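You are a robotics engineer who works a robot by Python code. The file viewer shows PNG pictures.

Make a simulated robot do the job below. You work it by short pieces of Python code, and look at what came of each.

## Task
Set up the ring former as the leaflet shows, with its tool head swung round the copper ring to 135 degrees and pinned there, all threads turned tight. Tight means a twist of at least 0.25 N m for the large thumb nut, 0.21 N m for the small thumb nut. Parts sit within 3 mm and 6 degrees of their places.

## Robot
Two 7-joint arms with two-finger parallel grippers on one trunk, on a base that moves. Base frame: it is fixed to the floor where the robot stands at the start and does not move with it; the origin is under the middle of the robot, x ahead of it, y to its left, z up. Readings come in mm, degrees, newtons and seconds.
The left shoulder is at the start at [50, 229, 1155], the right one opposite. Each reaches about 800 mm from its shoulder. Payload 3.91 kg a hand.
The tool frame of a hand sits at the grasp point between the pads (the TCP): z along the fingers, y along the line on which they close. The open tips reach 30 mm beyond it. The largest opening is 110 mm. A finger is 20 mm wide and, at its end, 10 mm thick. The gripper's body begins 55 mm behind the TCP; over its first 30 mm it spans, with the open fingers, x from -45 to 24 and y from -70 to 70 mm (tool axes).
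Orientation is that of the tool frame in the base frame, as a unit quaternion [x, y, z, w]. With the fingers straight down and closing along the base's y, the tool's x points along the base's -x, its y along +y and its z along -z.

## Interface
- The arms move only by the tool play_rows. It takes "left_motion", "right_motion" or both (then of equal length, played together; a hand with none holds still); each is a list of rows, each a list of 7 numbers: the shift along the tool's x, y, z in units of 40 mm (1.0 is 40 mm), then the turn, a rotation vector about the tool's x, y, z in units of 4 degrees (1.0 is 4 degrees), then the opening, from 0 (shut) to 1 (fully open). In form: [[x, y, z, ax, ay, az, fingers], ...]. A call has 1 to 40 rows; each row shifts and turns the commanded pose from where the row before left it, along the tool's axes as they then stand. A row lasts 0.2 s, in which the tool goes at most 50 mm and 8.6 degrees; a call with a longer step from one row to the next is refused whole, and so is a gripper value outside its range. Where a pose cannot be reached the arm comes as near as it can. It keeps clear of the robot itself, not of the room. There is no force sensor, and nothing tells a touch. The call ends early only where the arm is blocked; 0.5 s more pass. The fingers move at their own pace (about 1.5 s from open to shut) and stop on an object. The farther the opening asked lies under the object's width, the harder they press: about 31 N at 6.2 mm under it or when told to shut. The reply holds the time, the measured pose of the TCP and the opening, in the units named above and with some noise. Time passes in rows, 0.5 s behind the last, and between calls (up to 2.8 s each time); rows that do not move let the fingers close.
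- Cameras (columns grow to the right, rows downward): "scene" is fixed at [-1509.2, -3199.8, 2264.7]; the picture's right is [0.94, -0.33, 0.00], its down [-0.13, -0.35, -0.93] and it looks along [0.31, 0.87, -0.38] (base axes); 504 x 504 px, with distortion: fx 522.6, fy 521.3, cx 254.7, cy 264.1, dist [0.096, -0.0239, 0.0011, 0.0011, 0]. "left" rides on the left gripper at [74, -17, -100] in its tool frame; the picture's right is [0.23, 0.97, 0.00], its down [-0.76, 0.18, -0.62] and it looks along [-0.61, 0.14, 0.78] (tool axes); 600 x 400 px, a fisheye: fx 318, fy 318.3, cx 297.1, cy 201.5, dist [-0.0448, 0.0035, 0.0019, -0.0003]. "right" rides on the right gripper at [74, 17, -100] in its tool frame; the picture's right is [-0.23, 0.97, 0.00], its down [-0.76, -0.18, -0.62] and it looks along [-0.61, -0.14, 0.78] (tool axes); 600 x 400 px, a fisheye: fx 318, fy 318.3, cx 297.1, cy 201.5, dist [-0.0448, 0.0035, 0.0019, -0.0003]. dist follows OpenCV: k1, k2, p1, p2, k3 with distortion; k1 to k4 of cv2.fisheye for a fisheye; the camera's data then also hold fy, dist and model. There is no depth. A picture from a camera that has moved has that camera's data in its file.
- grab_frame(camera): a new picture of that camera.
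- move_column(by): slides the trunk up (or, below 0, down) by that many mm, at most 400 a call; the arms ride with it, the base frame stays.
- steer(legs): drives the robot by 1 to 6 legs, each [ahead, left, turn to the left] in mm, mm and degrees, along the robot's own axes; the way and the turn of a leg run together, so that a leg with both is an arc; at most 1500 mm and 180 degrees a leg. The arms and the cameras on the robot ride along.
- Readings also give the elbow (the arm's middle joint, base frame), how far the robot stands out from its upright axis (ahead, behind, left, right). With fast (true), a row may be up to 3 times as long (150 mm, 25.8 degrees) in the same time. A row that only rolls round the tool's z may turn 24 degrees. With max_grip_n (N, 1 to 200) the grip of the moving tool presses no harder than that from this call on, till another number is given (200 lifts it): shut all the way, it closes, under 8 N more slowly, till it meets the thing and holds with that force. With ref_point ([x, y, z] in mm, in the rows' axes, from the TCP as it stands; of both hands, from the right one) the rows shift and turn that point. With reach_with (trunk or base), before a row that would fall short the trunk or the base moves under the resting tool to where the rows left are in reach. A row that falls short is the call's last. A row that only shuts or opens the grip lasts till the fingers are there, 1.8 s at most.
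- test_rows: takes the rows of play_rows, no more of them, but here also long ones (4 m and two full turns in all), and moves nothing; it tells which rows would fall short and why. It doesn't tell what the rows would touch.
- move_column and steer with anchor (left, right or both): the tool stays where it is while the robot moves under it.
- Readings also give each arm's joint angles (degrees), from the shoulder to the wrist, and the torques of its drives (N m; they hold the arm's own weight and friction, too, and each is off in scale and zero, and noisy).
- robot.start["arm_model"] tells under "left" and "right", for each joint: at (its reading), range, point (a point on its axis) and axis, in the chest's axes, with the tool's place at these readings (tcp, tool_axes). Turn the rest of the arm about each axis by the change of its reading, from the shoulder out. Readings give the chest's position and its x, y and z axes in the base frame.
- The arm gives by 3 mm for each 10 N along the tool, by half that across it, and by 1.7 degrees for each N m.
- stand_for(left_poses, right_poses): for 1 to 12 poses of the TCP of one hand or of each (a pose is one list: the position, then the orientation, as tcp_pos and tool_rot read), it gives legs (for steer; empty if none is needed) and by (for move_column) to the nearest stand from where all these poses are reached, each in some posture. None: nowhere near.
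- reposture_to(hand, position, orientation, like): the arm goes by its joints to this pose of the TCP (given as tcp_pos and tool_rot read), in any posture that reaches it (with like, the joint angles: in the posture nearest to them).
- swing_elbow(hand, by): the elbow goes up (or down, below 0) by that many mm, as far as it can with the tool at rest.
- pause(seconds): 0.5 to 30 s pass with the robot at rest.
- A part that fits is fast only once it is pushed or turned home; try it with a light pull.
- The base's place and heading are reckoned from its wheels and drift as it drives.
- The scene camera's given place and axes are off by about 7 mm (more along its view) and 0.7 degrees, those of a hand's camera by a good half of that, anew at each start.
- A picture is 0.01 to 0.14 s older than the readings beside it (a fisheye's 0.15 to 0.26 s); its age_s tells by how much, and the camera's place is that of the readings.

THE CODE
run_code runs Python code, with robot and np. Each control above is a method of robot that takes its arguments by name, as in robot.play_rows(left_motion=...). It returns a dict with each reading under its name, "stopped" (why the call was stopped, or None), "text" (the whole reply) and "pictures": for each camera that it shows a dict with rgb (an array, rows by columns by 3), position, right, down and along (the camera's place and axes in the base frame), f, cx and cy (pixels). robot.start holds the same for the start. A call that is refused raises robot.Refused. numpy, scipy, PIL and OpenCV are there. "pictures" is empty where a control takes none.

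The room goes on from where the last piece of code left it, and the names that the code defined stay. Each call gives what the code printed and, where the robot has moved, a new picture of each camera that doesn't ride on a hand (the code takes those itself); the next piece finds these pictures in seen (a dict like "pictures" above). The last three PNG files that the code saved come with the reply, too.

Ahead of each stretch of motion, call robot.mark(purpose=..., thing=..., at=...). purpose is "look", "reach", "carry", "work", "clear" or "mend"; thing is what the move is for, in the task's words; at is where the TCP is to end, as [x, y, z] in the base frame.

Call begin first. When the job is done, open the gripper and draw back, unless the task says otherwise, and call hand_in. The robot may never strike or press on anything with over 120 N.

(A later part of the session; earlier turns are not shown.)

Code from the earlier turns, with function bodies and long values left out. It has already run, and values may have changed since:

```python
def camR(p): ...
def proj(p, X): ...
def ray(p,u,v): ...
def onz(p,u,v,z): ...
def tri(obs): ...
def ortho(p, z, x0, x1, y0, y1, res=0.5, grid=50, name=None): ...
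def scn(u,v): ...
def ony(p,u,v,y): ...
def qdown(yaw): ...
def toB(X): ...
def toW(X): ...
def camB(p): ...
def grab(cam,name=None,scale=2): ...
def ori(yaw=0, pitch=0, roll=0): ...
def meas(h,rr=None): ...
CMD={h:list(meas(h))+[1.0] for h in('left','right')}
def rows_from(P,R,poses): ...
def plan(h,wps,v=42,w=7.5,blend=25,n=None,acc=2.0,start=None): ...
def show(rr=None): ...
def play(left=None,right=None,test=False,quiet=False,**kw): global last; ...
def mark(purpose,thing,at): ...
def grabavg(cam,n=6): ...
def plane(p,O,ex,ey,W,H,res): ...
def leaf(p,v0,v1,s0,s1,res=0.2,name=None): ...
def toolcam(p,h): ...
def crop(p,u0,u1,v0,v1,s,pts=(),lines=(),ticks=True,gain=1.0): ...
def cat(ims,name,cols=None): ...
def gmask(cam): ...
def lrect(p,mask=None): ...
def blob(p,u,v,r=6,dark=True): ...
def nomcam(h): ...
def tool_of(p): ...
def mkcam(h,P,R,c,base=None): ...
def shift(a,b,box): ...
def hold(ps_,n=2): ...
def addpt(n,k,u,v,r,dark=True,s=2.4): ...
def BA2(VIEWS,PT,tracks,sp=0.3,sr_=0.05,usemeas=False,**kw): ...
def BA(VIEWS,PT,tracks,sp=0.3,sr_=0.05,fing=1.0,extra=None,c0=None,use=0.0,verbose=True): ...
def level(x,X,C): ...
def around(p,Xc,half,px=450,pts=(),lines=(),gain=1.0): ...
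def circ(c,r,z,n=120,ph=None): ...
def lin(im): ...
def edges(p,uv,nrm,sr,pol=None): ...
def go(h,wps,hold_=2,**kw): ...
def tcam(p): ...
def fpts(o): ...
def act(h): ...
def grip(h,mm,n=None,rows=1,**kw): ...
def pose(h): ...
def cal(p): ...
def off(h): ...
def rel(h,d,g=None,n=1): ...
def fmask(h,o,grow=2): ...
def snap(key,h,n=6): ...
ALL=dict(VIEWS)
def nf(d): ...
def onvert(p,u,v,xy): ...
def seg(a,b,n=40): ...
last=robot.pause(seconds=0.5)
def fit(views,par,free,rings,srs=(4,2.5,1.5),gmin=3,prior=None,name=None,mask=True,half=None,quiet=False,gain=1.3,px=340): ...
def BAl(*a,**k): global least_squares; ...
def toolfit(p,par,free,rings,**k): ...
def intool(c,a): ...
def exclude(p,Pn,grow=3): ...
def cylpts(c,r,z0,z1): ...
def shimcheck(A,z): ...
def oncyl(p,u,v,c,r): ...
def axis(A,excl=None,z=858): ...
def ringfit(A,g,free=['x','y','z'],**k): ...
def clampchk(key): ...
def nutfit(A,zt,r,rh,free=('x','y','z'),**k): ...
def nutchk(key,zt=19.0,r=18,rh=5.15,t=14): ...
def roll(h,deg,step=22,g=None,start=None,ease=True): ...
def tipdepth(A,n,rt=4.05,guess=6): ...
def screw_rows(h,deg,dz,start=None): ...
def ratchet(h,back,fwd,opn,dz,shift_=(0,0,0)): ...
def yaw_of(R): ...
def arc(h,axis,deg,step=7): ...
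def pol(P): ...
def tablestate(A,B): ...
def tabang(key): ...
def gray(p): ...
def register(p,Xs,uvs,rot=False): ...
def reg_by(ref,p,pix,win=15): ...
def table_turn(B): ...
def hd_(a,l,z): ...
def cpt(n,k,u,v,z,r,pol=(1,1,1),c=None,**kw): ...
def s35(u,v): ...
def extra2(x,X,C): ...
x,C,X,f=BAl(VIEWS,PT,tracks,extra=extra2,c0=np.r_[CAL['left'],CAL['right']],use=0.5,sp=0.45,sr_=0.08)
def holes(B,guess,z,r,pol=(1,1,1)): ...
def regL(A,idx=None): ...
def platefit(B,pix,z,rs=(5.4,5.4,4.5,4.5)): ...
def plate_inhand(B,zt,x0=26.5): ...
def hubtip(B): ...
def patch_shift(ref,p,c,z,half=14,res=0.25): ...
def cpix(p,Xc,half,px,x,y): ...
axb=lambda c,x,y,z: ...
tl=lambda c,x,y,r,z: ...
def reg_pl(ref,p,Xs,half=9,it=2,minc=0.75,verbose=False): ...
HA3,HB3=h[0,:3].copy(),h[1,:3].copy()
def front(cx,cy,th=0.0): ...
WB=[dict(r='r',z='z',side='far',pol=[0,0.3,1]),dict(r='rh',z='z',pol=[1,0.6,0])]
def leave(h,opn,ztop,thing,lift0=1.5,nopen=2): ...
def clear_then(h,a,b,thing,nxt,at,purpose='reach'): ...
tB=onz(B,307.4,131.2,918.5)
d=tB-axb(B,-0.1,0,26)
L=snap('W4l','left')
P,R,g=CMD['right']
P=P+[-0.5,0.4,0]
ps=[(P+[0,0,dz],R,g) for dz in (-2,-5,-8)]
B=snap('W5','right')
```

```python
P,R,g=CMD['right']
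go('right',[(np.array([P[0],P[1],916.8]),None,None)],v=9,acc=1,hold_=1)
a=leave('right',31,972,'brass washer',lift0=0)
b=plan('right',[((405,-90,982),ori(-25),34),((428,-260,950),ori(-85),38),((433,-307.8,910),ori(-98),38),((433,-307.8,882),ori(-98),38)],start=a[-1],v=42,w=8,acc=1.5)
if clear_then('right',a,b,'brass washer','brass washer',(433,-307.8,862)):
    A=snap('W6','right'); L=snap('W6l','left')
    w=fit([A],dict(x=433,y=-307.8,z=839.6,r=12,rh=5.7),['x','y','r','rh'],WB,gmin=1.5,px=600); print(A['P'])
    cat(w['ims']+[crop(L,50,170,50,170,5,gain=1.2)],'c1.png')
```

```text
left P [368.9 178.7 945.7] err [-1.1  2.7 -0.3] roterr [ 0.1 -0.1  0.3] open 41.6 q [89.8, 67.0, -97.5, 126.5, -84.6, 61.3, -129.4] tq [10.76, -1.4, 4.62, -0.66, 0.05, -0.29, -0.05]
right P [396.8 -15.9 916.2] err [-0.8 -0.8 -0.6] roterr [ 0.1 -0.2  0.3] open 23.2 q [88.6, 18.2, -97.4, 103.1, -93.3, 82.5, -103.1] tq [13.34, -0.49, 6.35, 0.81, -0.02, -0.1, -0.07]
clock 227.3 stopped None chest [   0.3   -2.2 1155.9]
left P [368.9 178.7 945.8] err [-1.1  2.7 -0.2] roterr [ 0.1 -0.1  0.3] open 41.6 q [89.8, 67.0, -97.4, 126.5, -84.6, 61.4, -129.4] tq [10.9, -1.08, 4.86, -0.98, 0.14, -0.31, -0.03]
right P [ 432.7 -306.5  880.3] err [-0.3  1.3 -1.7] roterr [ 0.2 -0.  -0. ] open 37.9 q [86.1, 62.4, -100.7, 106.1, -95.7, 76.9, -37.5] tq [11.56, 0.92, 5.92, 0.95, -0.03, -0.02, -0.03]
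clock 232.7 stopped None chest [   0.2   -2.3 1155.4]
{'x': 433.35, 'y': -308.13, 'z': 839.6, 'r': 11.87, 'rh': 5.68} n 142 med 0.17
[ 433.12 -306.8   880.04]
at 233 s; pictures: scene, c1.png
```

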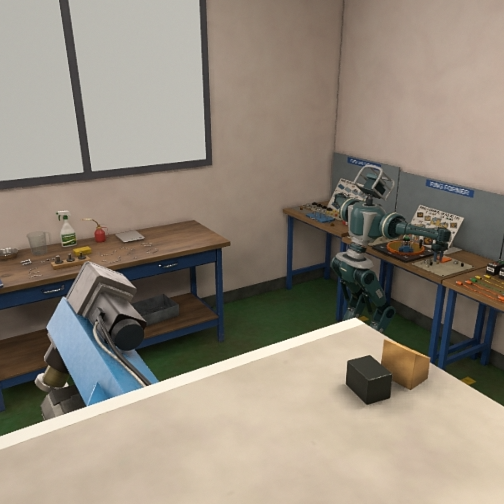

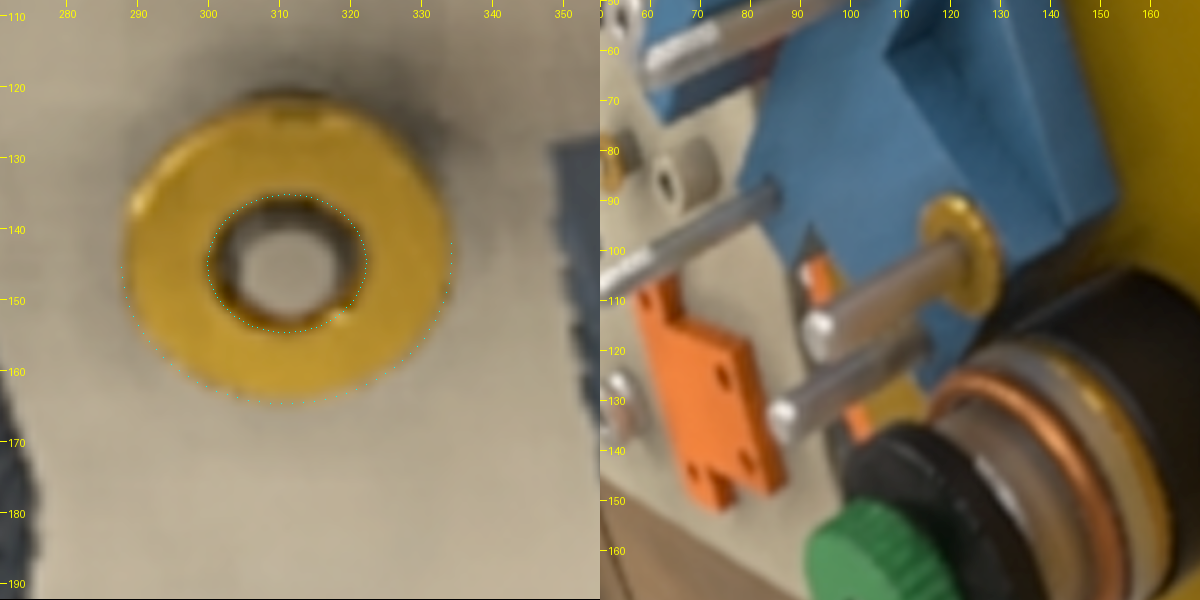

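```python
P=CMD['right'][0]+[0.1,-0.5,0]; P[2]=862.8
go('right',[(P,None,34)],hold_=1,v=12,quiet=True)
grip('right',0,rows=2)
B=snap('W7','right'); print(B['P'])
w=fit([B],dict(x=433.3,y=-308.1,z=839.6,r=12,rh=5.7),['x','y','rh'],WB,gmin=1.5,px=600); wi=B['R'].T@(np.array([w['x'],w['y'],w['z']])-B['P']); print(wi)
ims=w['ims']
if 22<last['right_opening']<24.5 and np.hypot(*wi[:2])<2:
    P0=CMD['right'][0].copy(); tg=HA3[:2]+[0.4,0.3]-(ori(-98)@wi)[:2]
    wp=[(P0+[0,0,35],None,None),((430,-220,972),None,None),((423,-75,982),None,None),((tg[0],tg[1],978),None,None),((tg[0],tg[1],948.5),None,None)]
    ps=hold(plan('right',wp,v=36,blend=15))
    mark('carry','brass washer',(tg[0],tg[1],916.5))
    play(right=ps)
    B=snap('W8','right'); L=snap('W8l','left'); print(B['P'])
    ims+=[crop(B,275,345,125,195,8.5,gain=1.3,lines=[circ(HA3,3.8,918.5)]),crop(L,60,120,100,160,10,gain=1.3)]
cat(ims,'c1.png')
```

```text
left P [368.9 178.7 945.8] err [-1.1  2.7 -0.2] roterr [ 0.1 -0.1  0.3] open 41.6 q [89.9, 67.0, -97.4, 126.5, -84.6, 61.4, -129.4] tq [10.77, -0.83, 4.09, -0.45, 0.1, -0.29, -0.08]
right P [ 432.3 -307.3  861.3] err [-0.8  1.  -1.5] roterr [ 0.1 -0.1 -0. ] open 22.8 q [83.9, 61.7, -101.4, 104.8, -97.3, 74.6, -37.7] tq [11.25, 0.69, 6.09, 0.93, 0.05, -0.11, -0.04]
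clock 234.7 stopped None chest [   0.2   -2.2 1155.4]
[ 432.64 -307.42  861.23]
{'x': 432.39, 'y': -308.48, 'z': 839.6, 'r': 12.0, 'rh': 5.76} n 120 med 0.14
[-1.12 -0.14 21.63]
left P [369.  178.7 945.8] err [-1.   2.7 -0.2] roterr [ 0.1 -0.1  0.3] open 41.6 q [89.3, 67.0, -97.2, 126.4, -84.9, 61.3, -129.4] tq [10.2, -0.31, 4.15, -0.91, 0.07, -0.27, -0.06]
right P [420.7 -38.2 947.6] err [-0.  -1.2 -0.9] roterr [ 0.2 -0.  -0. ] open 22.8 q [91.4, 21.5, -95.1, 101.1, -89.6, 85.2, -2.6] tq [13.8, -0.3, 6.41, 0.15, -0.01, -0.1, -0.05]
clock 237.9 stopped None chest [  -0.2   -2.8 1155.7]
[420.02 -37.86 947.03]
at 238 s; pictures: scene, c1.png
```

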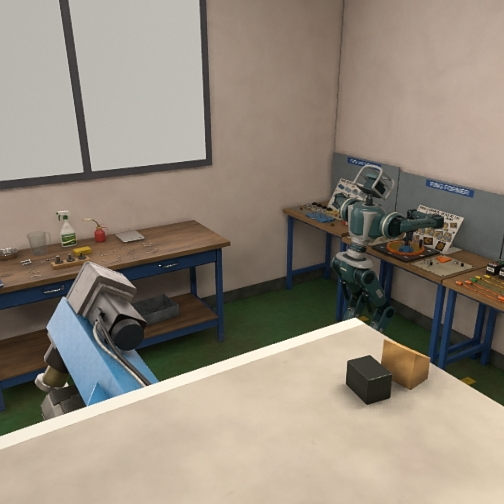

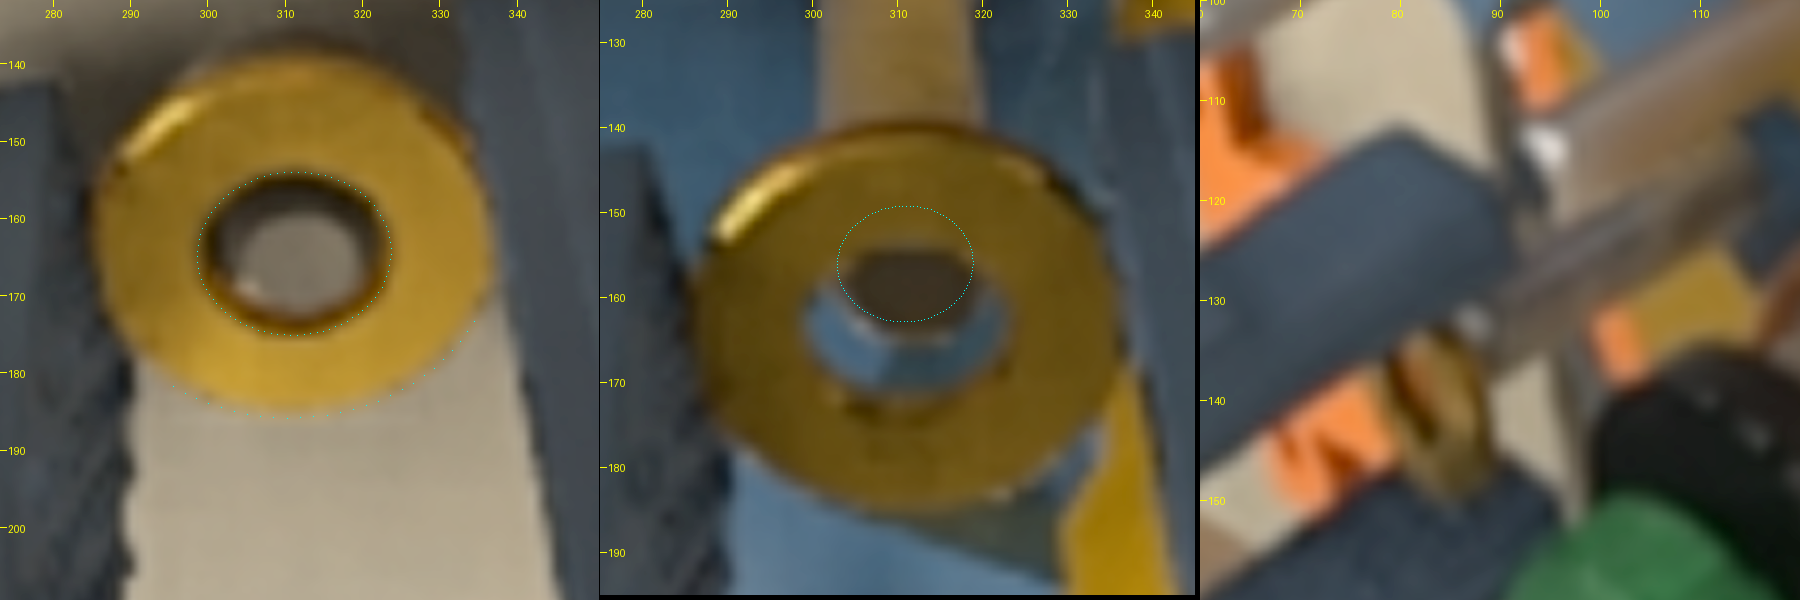

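```python
P,R,g=CMD['right']; P=P+[0.3,0,0]
ps=[(P+[0,0,dz],R,g) for dz in (-2,-5,-8,-10)]
play(right=hold(ps,1))
B=snap('W9','right'); print(B['P'])
cat([crop(B,275,345,125,195,9,gain=1.3)],'c1.png')
RL=[dict(r='r',z='z',side='far'),dict(r='rh',z='z',pol=[1,1,1])]
Vs=[cal(ALL[k]) for k in ('X1','Y1','X2')]+[C['R6']]
r1=fit(Vs,dict(x=376.7,y=-253,z=845,r=14.3,rh=5.2),['x','y','z','r','rh'],RL,gmin=1.5)
Vs=[cal(ALL[k]) for k in ('X1','BP5')]+[C['BP1'],C['R6']]
r2=fit(Vs,dict(x=548.3,y=-370,z=844.5,r=14.3,rh=5.2),['x','y','z','r','rh'],RL,gmin=1.5)
cat(r1['ims']+r2['ims']+[around(cal(ALL[k]),(376.7,-253,837),24,340) for k in ('Y3','W3','Y1','W6')],'c2.png',4)
```

```text
left P [369.  178.7 945.8] err [-1.   2.7 -0.2] roterr [ 0.1 -0.1  0.3] open 41.6 q [89.3, 67.0, -97.2, 126.4, -84.9, 61.3, -129.4] tq [10.84, -0.73, 4.35, -0.6, 0.1, -0.32, -0.09]
right P [418.8 -37.  938.2] err [-2.2  0.1 -0.3] roterr [ 0.2 -0.  -0. ] open 22.8 q [90.5, 21.5, -95.8, 101.0, -90.6, 84.4, -2.5] tq [13.83, 0.18, 6.32, 0.86, -0.06, -0.14, -0.06]
clock 239.0 stopped None chest [  -0.2   -2.8 1155.7]
[419.27 -37.35 937.62]
{'x': 376.78, 'y': -253.15, 'z': 845.43, 'r': 14.42, 'rh': 5.21} n 538 med 0.26
{'x': 548.36, 'y': -370.01, 'z': 843.93, 'r': 14.62, 'rh': 4.85} n 407 med 0.23
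at 239 s; pictures: scene, c1.png, c2.png
```

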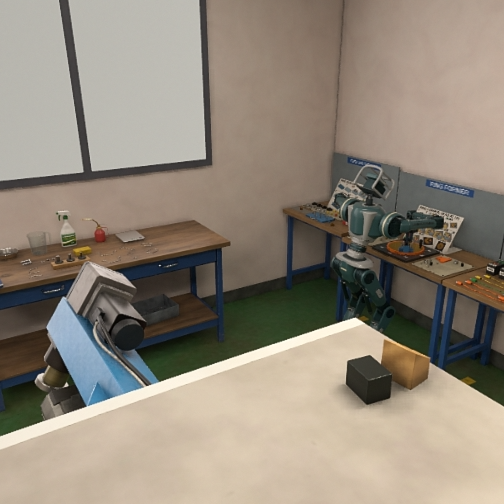

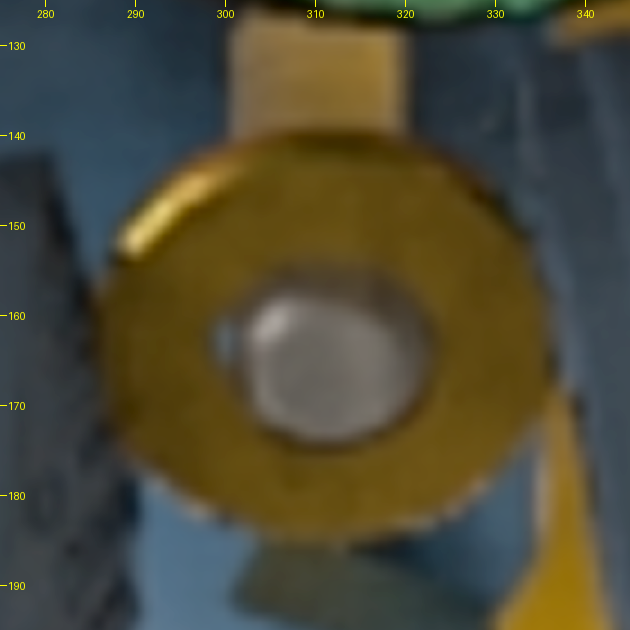

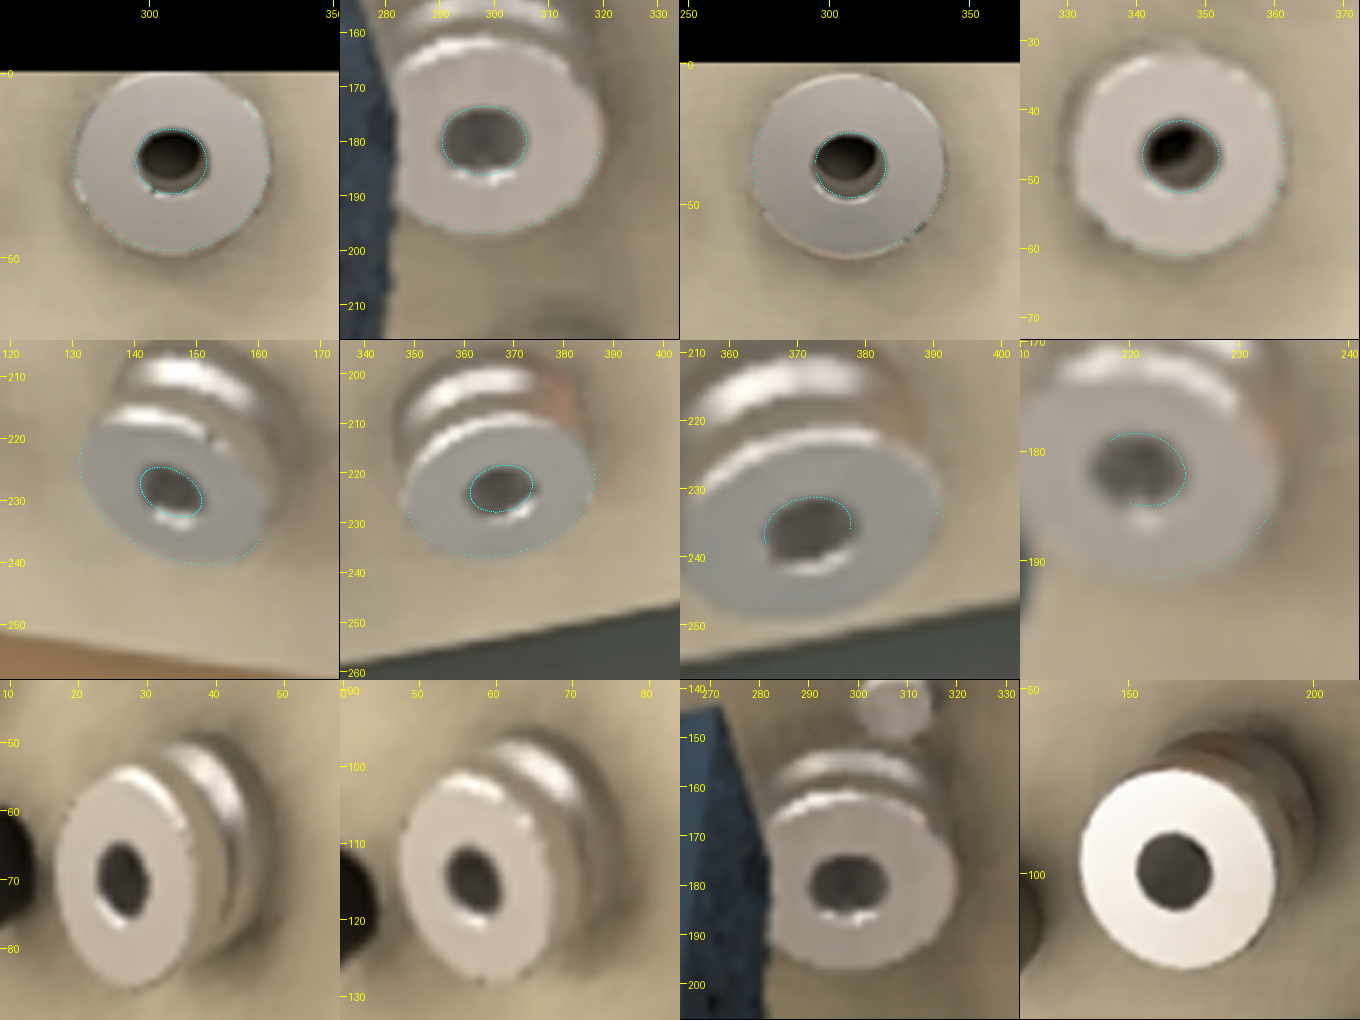

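```python
P,R,g=CMD['right']
go('right',[(np.array([P[0],P[1],919.5]),None,None)],v=9,acc=1,hold_=1)
a=leave('right',30,972,'brass washer',lift0=0)
b=plan('right',[((412,-90,982),ori(-92),34),((382,-225,955),ori(-78),42),((376.8,-253.1,920),ori(-75),42),((376.8,-253.1,888),ori(-75),42)],start=a[-1],v=42,w=8,acc=1.5)
if clear_then('right',a,b,'brass washer','roller',(376.8,-253.1,862)):
    A=snap('R1a','right'); L=snap('R1l','left')
    w=fit([A],dict(x=376.8,y=-253.1,z=845.2,r=14.5,rh=5.3),['x','y','r','rh'],RL,gmin=1.5,px=600); print(A['P'])
    cat(w['ims']+[crop(L,50,170,50,170,5,gain=1.2),crop(A,200,440,40,280,2.5)],'c1.png')
```

```text
left P [368.9 178.7 945.8] err [-1.1  2.7 -0.2] roterr [ 0.1 -0.1  0.3] open 41.6 q [89.3, 67.0, -97.2, 126.4, -84.9, 61.3, -129.4] tq [10.36, -0.58, 3.97, -0.86, 0.0, -0.27, -0.07]
right P [419.9 -36.8 919.6] err [-1.1  0.2  0.1] roterr [ 0.2 -0.  -0. ] open 22.8 q [88.7, 21.2, -97.1, 100.5, -92.6, 82.7, -2.5] tq [13.66, -0.7, 6.15, 0.69, -0.09, -0.13, -0.01]
clock 240.3 stopped None chest [  -0.3   -2.8 1155.7]
left P [368.9 178.7 945.8] err [-1.1  2.7 -0.2] roterr [ 0.2 -0.1  0.3] open 41.6 q [89.0, 67.0, -97.4, 126.4, -85.2, 61.0, -129.4] tq [10.17, -1.1, 4.79, -0.47, 0.01, -0.34, -0.01]
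right P [ 376.1 -253.2  888.6] err [-0.7 -0.1  0.6] roterr [ 0.   0.  -0.2] open 42.0 q [84.4, 62.3, -99.6, 120.9, -99.9, 78.8, -45.0] tq [9.89, 0.16, 5.49, 1.23, -0.05, -0.07, 0.02]
clock 244.0 stopped None chest [  -0.2   -2.8 1159.9]
{'x': 377.2, 'y': -252.88, 'z': 845.2, 'r': 14.55, 'rh': 5.46} n 142 med 0.3
[ 375.93 -252.69  888.48]
at 244 s; pictures: scene, c1.png
```

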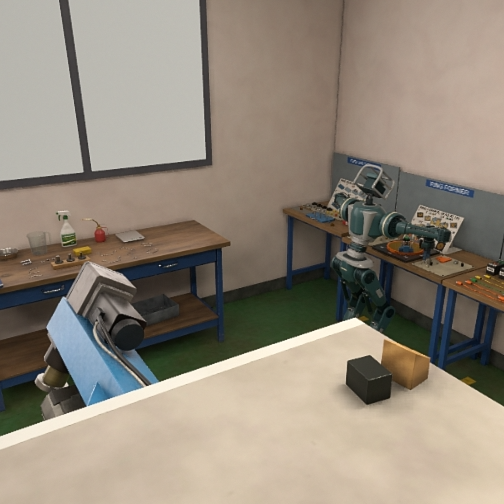

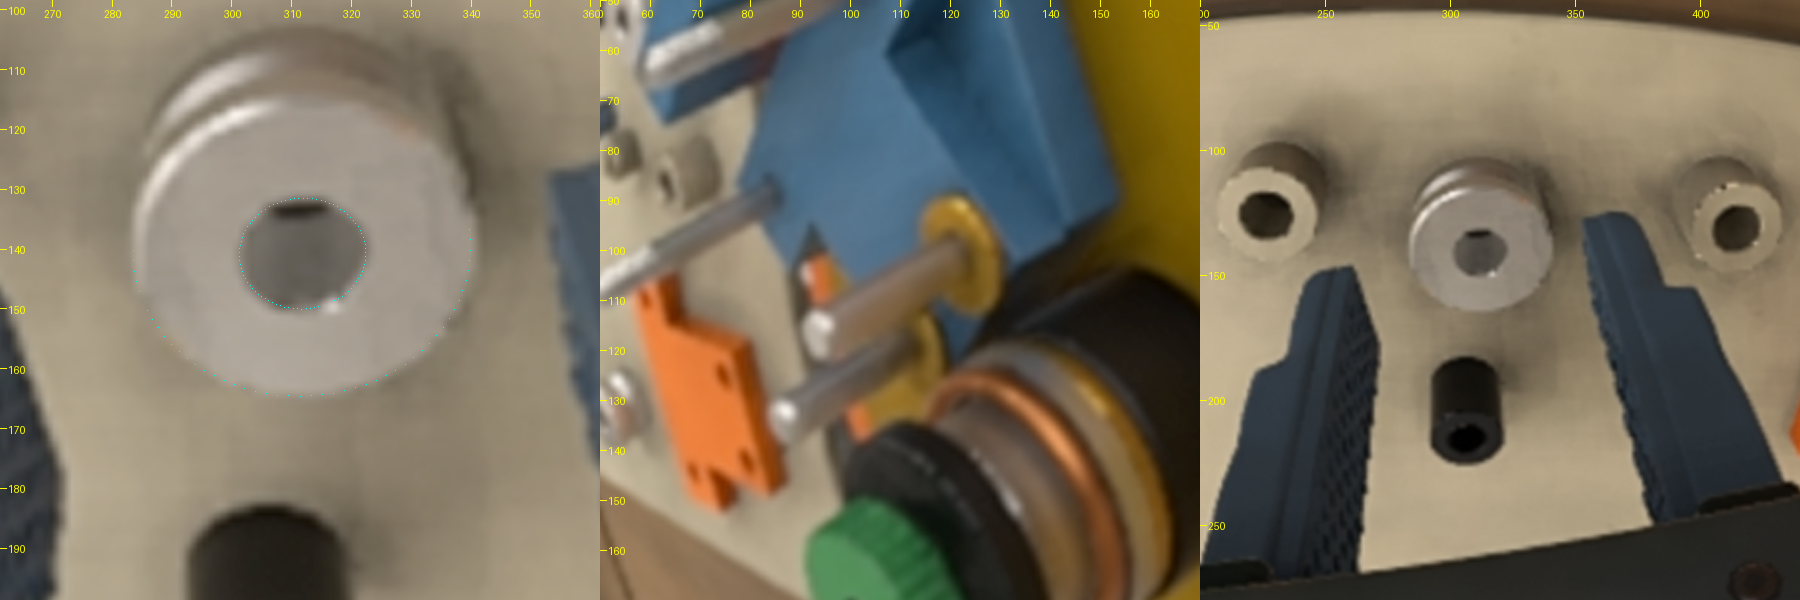

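```python
P=CMD['right'][0]+[0.7,0,0]; P[2]=862.0
go('right',[(P,None,40)],hold_=1,v=14,quiet=True)
grip('right',0,rows=2)
B=snap('R2a','right'); print(B['P'])
w=fit([B],dict(x=377.2,y=-252.9,z=845.2,r=14.55,rh=5.4),['x','y','rh'],RL,gmin=1.5,px=600); wi=B['R'].T@(np.array([w['x'],w['y'],w['z']])-B['P']); print(wi)
ims=w['ims']
if 27<last['right_opening']<31 and np.hypot(*wi[:2])<2:
    P0=CMD['right'][0].copy(); tg=HA3[:2]+[0.4,0.3]-(ori(-98)@wi)[:2]
    wp=[(P0+[0,0,35],None,None),((392,-195,980),ori(-83),None),((418,-70,992),ori(-96),None),((tg[0],tg[1],992),ori(-98),None),((tg[0],tg[1],984),ori(-98),None)]
    ps=hold(plan('right',wp,v=36,blend=15))
    mark('carry','roller',(tg[0],tg[1],920.5))
    play(right=ps)
    B=snap('R3a','right'); L=snap('R3l','left'); print(B['P'])
    ims+=[crop(B,250,370,80,200,5,gain=1.3,lines=[circ(HA3,3.8,918.5)]),crop(L,20,120,100,200,6,gain=1.3)]
cat(ims,'c1.png')
```

```text
left P [368.9 178.7 945.8] err [-1.1  2.7 -0.2] roterr [ 0.2 -0.1  0.3] open 41.6 q [89.0, 67.0, -97.4, 126.4, -85.2, 61.0, -129.4] tq [10.62, -1.06, 4.61, -0.37, 0.07, -0.32, -0.08]
right P [ 376.8 -254.7  862.2] err [-0.7 -1.6  0.2] roterr [0.1 0.1 0.5] open 29.4 q [81.1, 61.2, -101.0, 118.8, -103.1, 75.8, -45.7] tq [9.88, 0.57, 5.51, 1.49, 0.03, 0.01, -0.06]
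clock 246.1 stopped None chest [  -0.1   -2.7 1159.9]
[ 376.99 -254.44  861.84]
{'x': 376.86, 'y': -254.03, 'z': 845.2, 'r': 14.55, 'rh': 5.58} n 123 med 0.21
[ 0.4  -0.02 16.64]
left P [369.  178.7 945.8] err [-1.   2.7 -0.2] roterr [ 0.2 -0.1  0.3] open 41.6 q [89.2, 66.9, -97.5, 126.4, -85.1, 61.0, -129.4] tq [10.73, -0.33, 4.72, -0.98, 0.08, -0.35, -0.1]
right P [418.2 -38.3 984.6] err [-2.2  0.2  0.6] roterr [0.  0.  0.1] open 29.4 q [93.9, 22.0, -91.8, 101.4, -86.6, 88.9, -2.9] tq [14.06, 0.23, 6.7, 0.43, 0.01, -0.13, -0.07]
clock 248.8 stopped None chest [  -0.2   -2.8 1159.6]
[418.96 -38.15 984.35]
at 249 s; pictures: scene, c1.png
```

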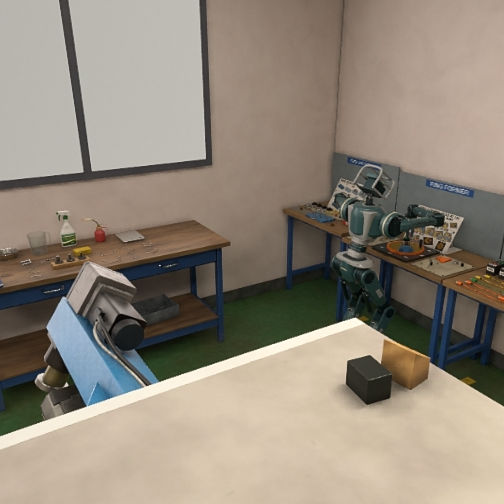

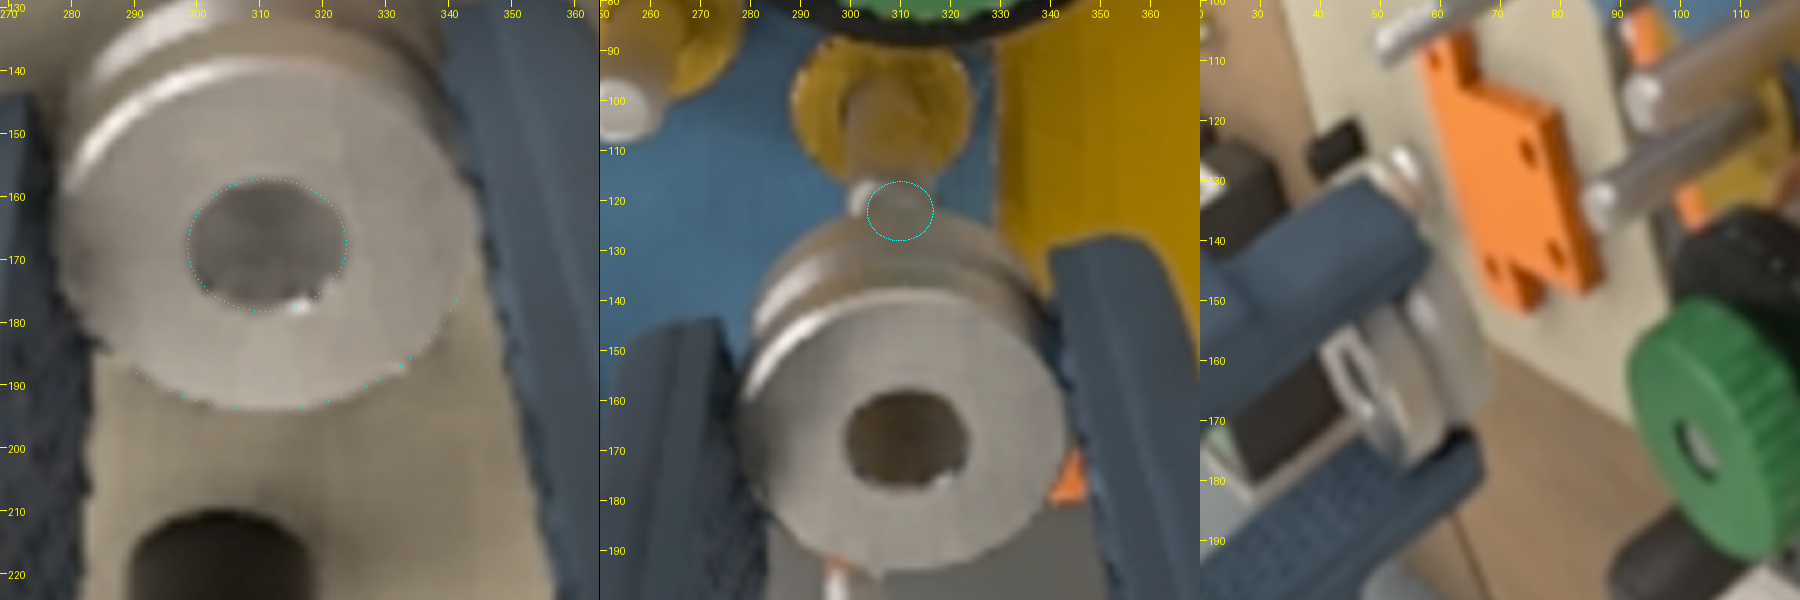

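```python
W9=cal(ALL['W9']); W8=cal(ALL['W8'])
cat([crop(W9,150,450,0,200,3.1,gain=1.3),crop(B,150,450,0,200,3.1,gain=1.3)],'c1.png',2)
tA=onz(W9,311,165.8,918.5); print(tA); hb9=hubtip(W9); hbB=hubtip(B)
cat(hb9['ims']+hbB['ims'],'c2.png')
```

```text
[419.18 -37.34 918.5 ]
{'x': 438.84, 'y': 3.94, 'z': 933.0, 'r': 3.99} n 93 med 0.07
{'x': 438.46, 'y': 5.09, 'z': 933.0, 'r': 4.04} n 93 med 0.06
at 249 s; pictures: c1.png, c2.png
```

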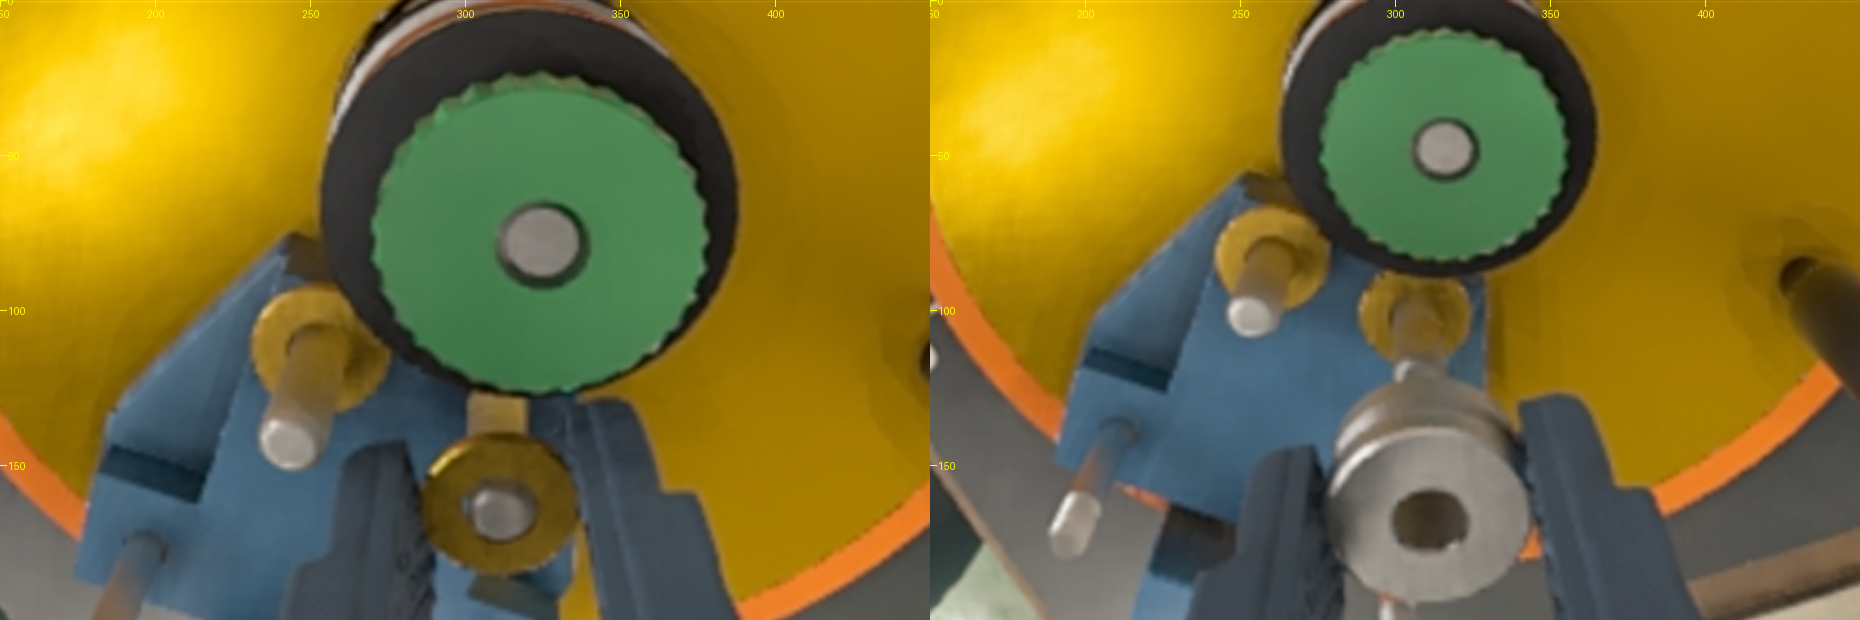

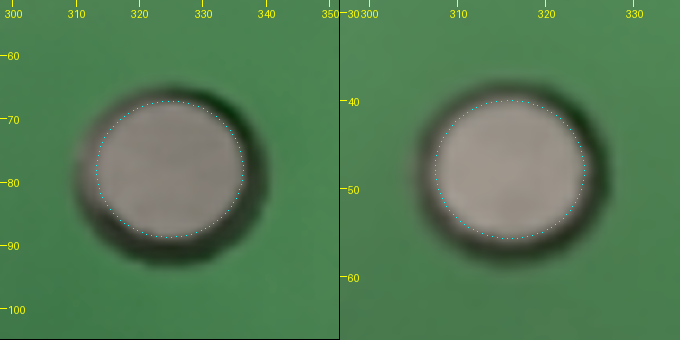

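```python
AT=[dict(r='r',z='z',side='far',pol=[-1,-1,-1])]
def axtop(p,c,z=918.5,r=3.9):
    return fit([p],dict(x=c[0],y=c[1],z=z,r=r),['x','y'],AT,gmin=1.5,mask=False,px=400,half=10)
ims=[]
for k,p in (('W8',W8),('W9',W9),('now',B)):
    print(k); q=axtop(p,HB3); ims+=q['ims']; hubtip(p)
print('W8 A',onz(W8,311.5,157.5,918.5))
wa=fit([B],dict(x=419,y=-37.5,z=886.7,r=12),['x','y'],[dict(r='r',z='z',pol=[-1,-0.3,1],sel=lambda ph,p:np.abs(np.cos(ph+0.14))>0.6)],gmin=1.5,mask=False,px=400)
ims+=wa['ims']+[crop(B,290,325,105,140,11.4,gain=1.2)]
print('roller bottom',axb(B,0.4,0,34))
cat(ims,'c1.png',3)
```

```text
W8
{'x': 396.05, 'y': -16.17, 'z': 918.5, 'r': 3.9} n 45 med 0.16
{'x': 439.68, 'y': 3.53, 'z': 933.0, 'r': 4.03} n 93 med 0.09
W9
{'x': 395.74, 'y': -15.56, 'z': 918.5, 'r': 3.9} n 47 med 0.09
{'x': 438.84, 'y': 3.94, 'z': 933.0, 'r': 3.99} n 93 med 0.07
now
{'x': 394.71, 'y': -14.74, 'z': 918.5, 'r': 3.9} n 45 med 0.11
{'x': 438.46, 'y': 5.09, 'z': 933.0, 'r': 4.04} n 93 med 0.06
W8 A [419.98 -39.24 918.5 ]
{'x': 419.04, 'y': -37.33, 'z': 886.7, 'r': 12.0} n 53 med 0.14
roller bottom [419.09 -37.63 950.35]
at 249 s; pictures: c1.png
```

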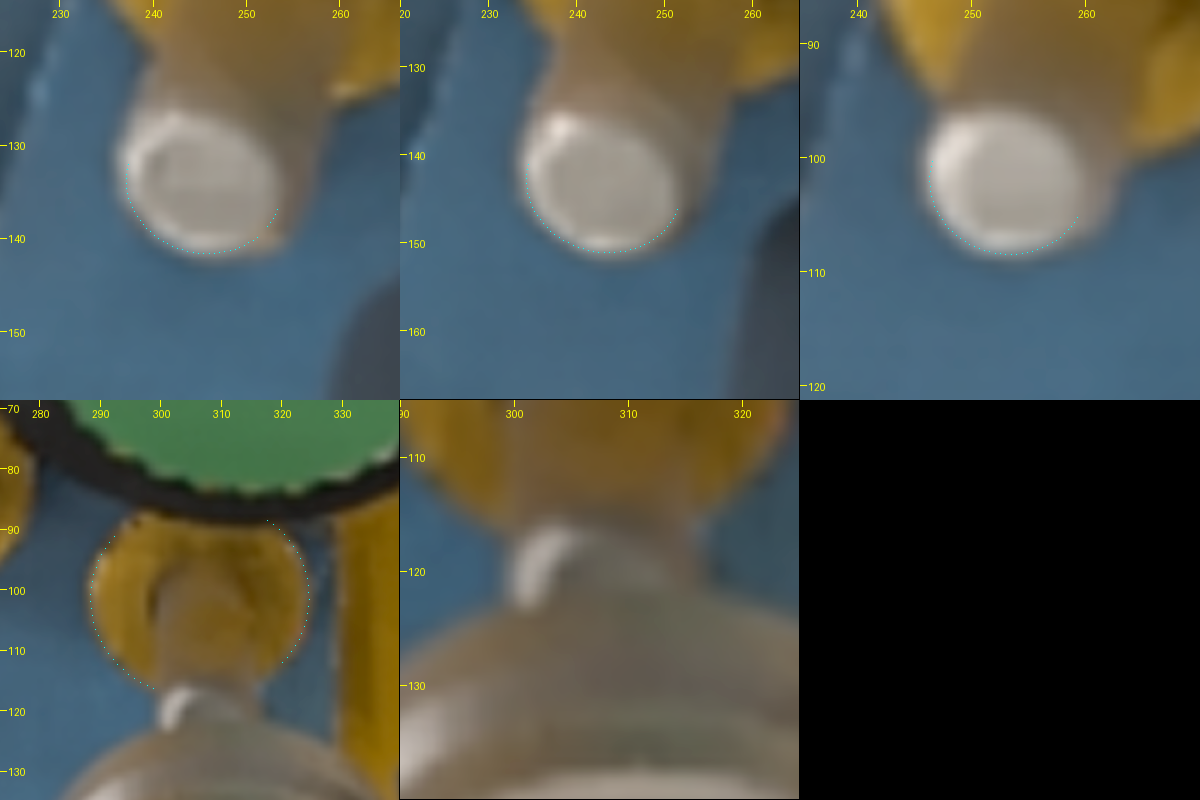

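```python
def offA(B,inh,zb):
    q=axtop(B,HB3); hb=hubtip(B)
    a1=np.array([q['x'],q['y']])+[23.93,-23.07]; a2=np.array([hb['x'],hb['y']])+[-19.7,-42.77]
    r=axb(B,inh[0],inh[1],zb); print('off',a1-r[:2],a2-r[:2],'z',r[2]); return (a1+a2)/2-r[:2]
P=CMD['right'][0]+[-0.6,0,0]; P[2]=955.5
go('right',[(P,None,None)],v=12)
B=snap('R4a','right'); L=snap('R4l','left'); d=offA(B,wi,34)
cat([crop(B,230,370,80,200,5,gain=1.3),crop(L,50,120,100,170,8.5,gain=1.3)],'c1.png')
```

```text
left P [369.  178.8 945.7] err [-1.   2.8 -0.3] roterr [ 0.2 -0.1  0.3] open 41.6 q [89.2, 67.0, -97.5, 126.4, -85.2, 61.0, -129.4] tq [10.82, -1.46, 4.16, -1.23, 0.13, -0.23, -0.07]
right P [419.5 -38.9 954.6] err [-0.3 -0.3 -0.9] roterr [0.  0.  0.1] open 29.4 q [91.1, 21.9, -93.8, 101.5, -89.6, 86.4, -2.7] tq [14.33, -0.35, 6.57, 0.75, 0.07, -0.04, -0.08]
clock 250.3 stopped None chest [  -0.1   -2.7 1159.5]
{'x': 395.64, 'y': -15.13, 'z': 918.5, 'r': 3.9} n 44 med 0.11
{'x': 439.34, 'y': 4.55, 'z': 933.0, 'r': 4.02} n 93 med 0.07
off [ 0.55 -0.42] [ 0.63 -0.43] z 921.1195265043084
at 250 s; pictures: scene, c1.png
```

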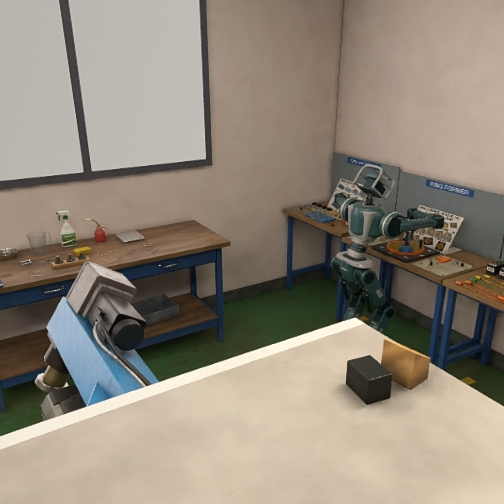

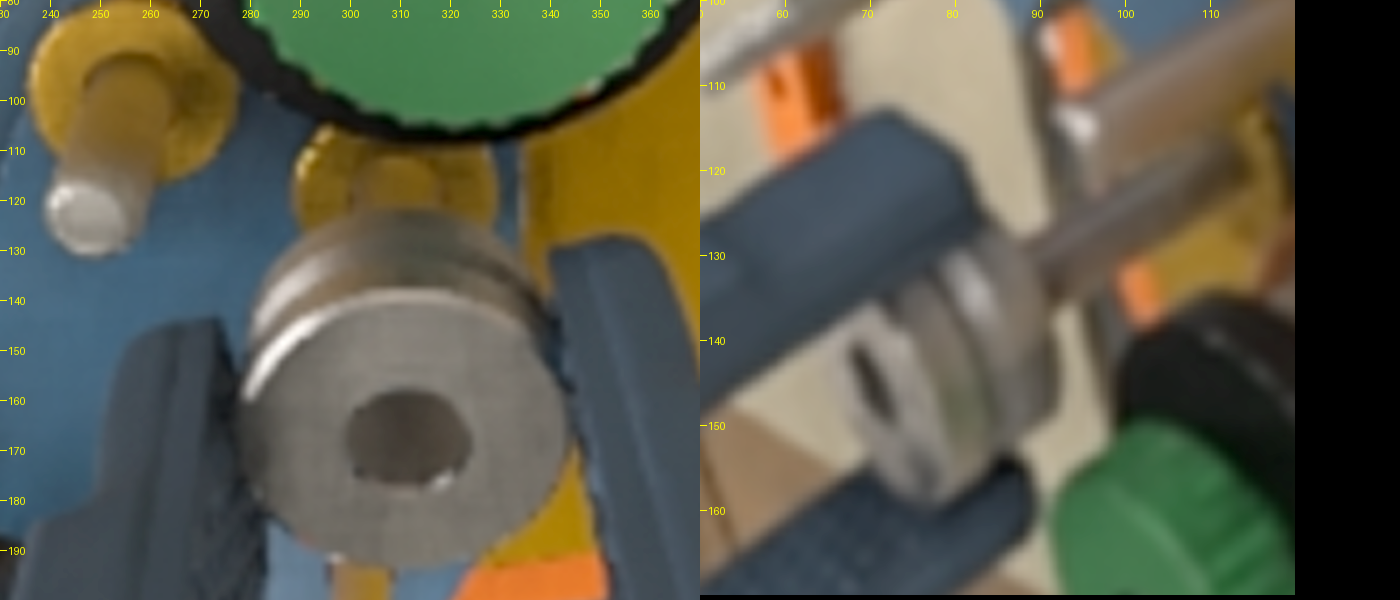

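```python
P,R,g=CMD['right']; P=P+[0.6,-0.4,0]
ps=[(P+[0,0,dz],R,g) for dz in (-1.5,-4,-7,-10)]
play(right=hold(ps,1))
B=snap('R5a','right'); d=offA(B,wi,34)
cat([crop(B,230,370,80,200,5,gain=1.3)],'c1.png')
```

```text
left P [369.  178.7 945.7] err [-1.   2.7 -0.3] roterr [ 0.2 -0.1  0.3] open 41.6 q [89.2, 67.0, -97.5, 126.4, -85.1, 61.0, -129.4] tq [10.59, -0.94, 4.25, -0.88, 0.08, -0.35, -0.08]
right P [420.4 -38.6 945.1] err [ 0.   0.3 -0.4] roterr [0.  0.  0.1] open 29.4 q [90.2, 21.8, -94.5, 101.4, -90.7, 85.6, -2.7] tq [13.72, 0.41, 6.49, 0.48, -0.09, -0.21, -0.06]
clock 251.6 stopped None chest [  -0.1   -2.8 1159.6]
{'x': 396.19, 'y': -14.77, 'z': 918.5, 'r': 3.9} n 47 med 0.33
{'x': 440.04, 'y': 4.98, 'z': 933.0, 'r': 4.02} n 93 med 0.07
off [ 0.53 -0.59] [ 0.75 -0.53] z 911.0794161729016
at 252 s; pictures: scene, c1.png
```

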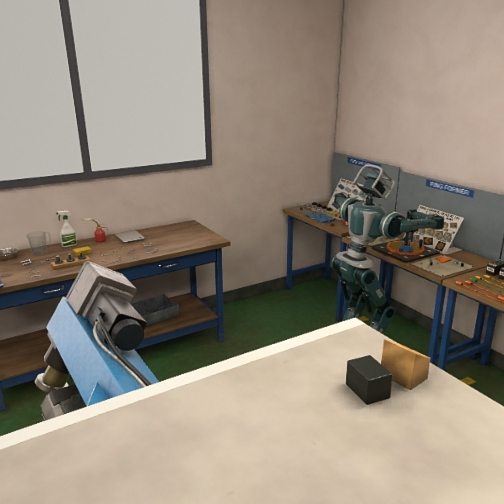

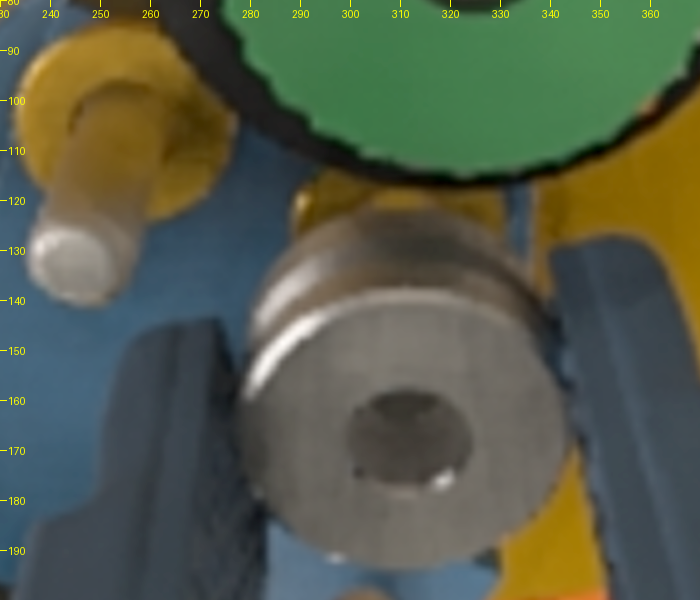

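```python
P,R,g=CMD['right']
go('right',[(np.array([P[0]+0.5,P[1]-0.5,936]),None,None),(np.array([P[0]+0.5,P[1]-0.5,920.2]),None,None)],v=7,acc=1,hold_=1,blend=1)
if last['stopped'] is None and (meas('right')[0]-CMD['right'][0])[2]<3:
    a=leave('right',37,972,'roller',lift0=0.5)
    b=plan('right',[((432,-110,982),ori(-80),40),((530,-335,950),ori(-16),44),((544.4,-369.4,915),ori(-8),44),((544.4,-369.4,888),ori(-8),44)],start=a[-1],v=42,w=8,acc=1.5)
    if clear_then('right',a,b,'roller','roller',(544.4,-369.4,862)):
        A=snap('R6a','right'); L=snap('R6l','left')
        w=fit([A],dict(x=548.4,y=-370,z=845,r=14.5,rh=5.3),['x','y','r','rh'],RL,gmin=1.5,px=600); print(A['P'])
        cat(w['ims']+[crop(L,50,170,50,170,5,gain=1.2),crop(A,120,420,0,300,2)],'c1.png')
```

```text
left P [368.9 178.7 945.8] err [-1.1  2.7 -0.2] roterr [ 0.2 -0.1  0.3] open 41.6 q [89.2, 67.0, -97.5, 126.4, -85.2, 61.0, -129.4] tq [10.11, -1.17, 4.38, -0.46, 0.08, -0.3, -0.05]
right P [420.5 -39.7 920.4] err [-0.3 -0.3  0.2] roterr [ 0.1 -0.1  0.1] open 29.4 q [87.8, 21.8, -96.2, 100.8, -93.4, 83.5, -2.9] tq [13.32, 0.31, 5.92, 1.24, 0.12, -0.11, -0.05]
clock 252.9 stopped None chest [  -0.2   -2.8 1159.6]
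left P [368.9 178.7 945.8] err [-1.1  2.7 -0.2] roterr [ 0.2 -0.1  0.3] open 41.6 q [88.9, 66.9, -97.7, 126.3, -85.5, 60.7, -129.5] tq [10.61, -0.5, 4.39, -0.47, 0.04, -0.32, -0.02]
right P [ 542.8 -368.2  887.4] err [-1.6  1.2 -0.6] roterr [ 0.1 -0.1  0.1] open 44.2 q [83.0, 50.4, -94.3, 72.0, -91.4, 79.3, -150.3] tq [14.84, 1.44, 5.91, 0.82, 0.03, 0.04, 0.02]
clock 257.9 stopped None chest [  -0.1   -2.1 1160.8]
{'x': 547.78, 'y': -371.52, 'z': 845.0, 'r': 14.88, 'rh': 5.28} n 138 med 0.27
[ 543.14 -368.29  887.9 ]
at 258 s; pictures: scene, c1.png
```

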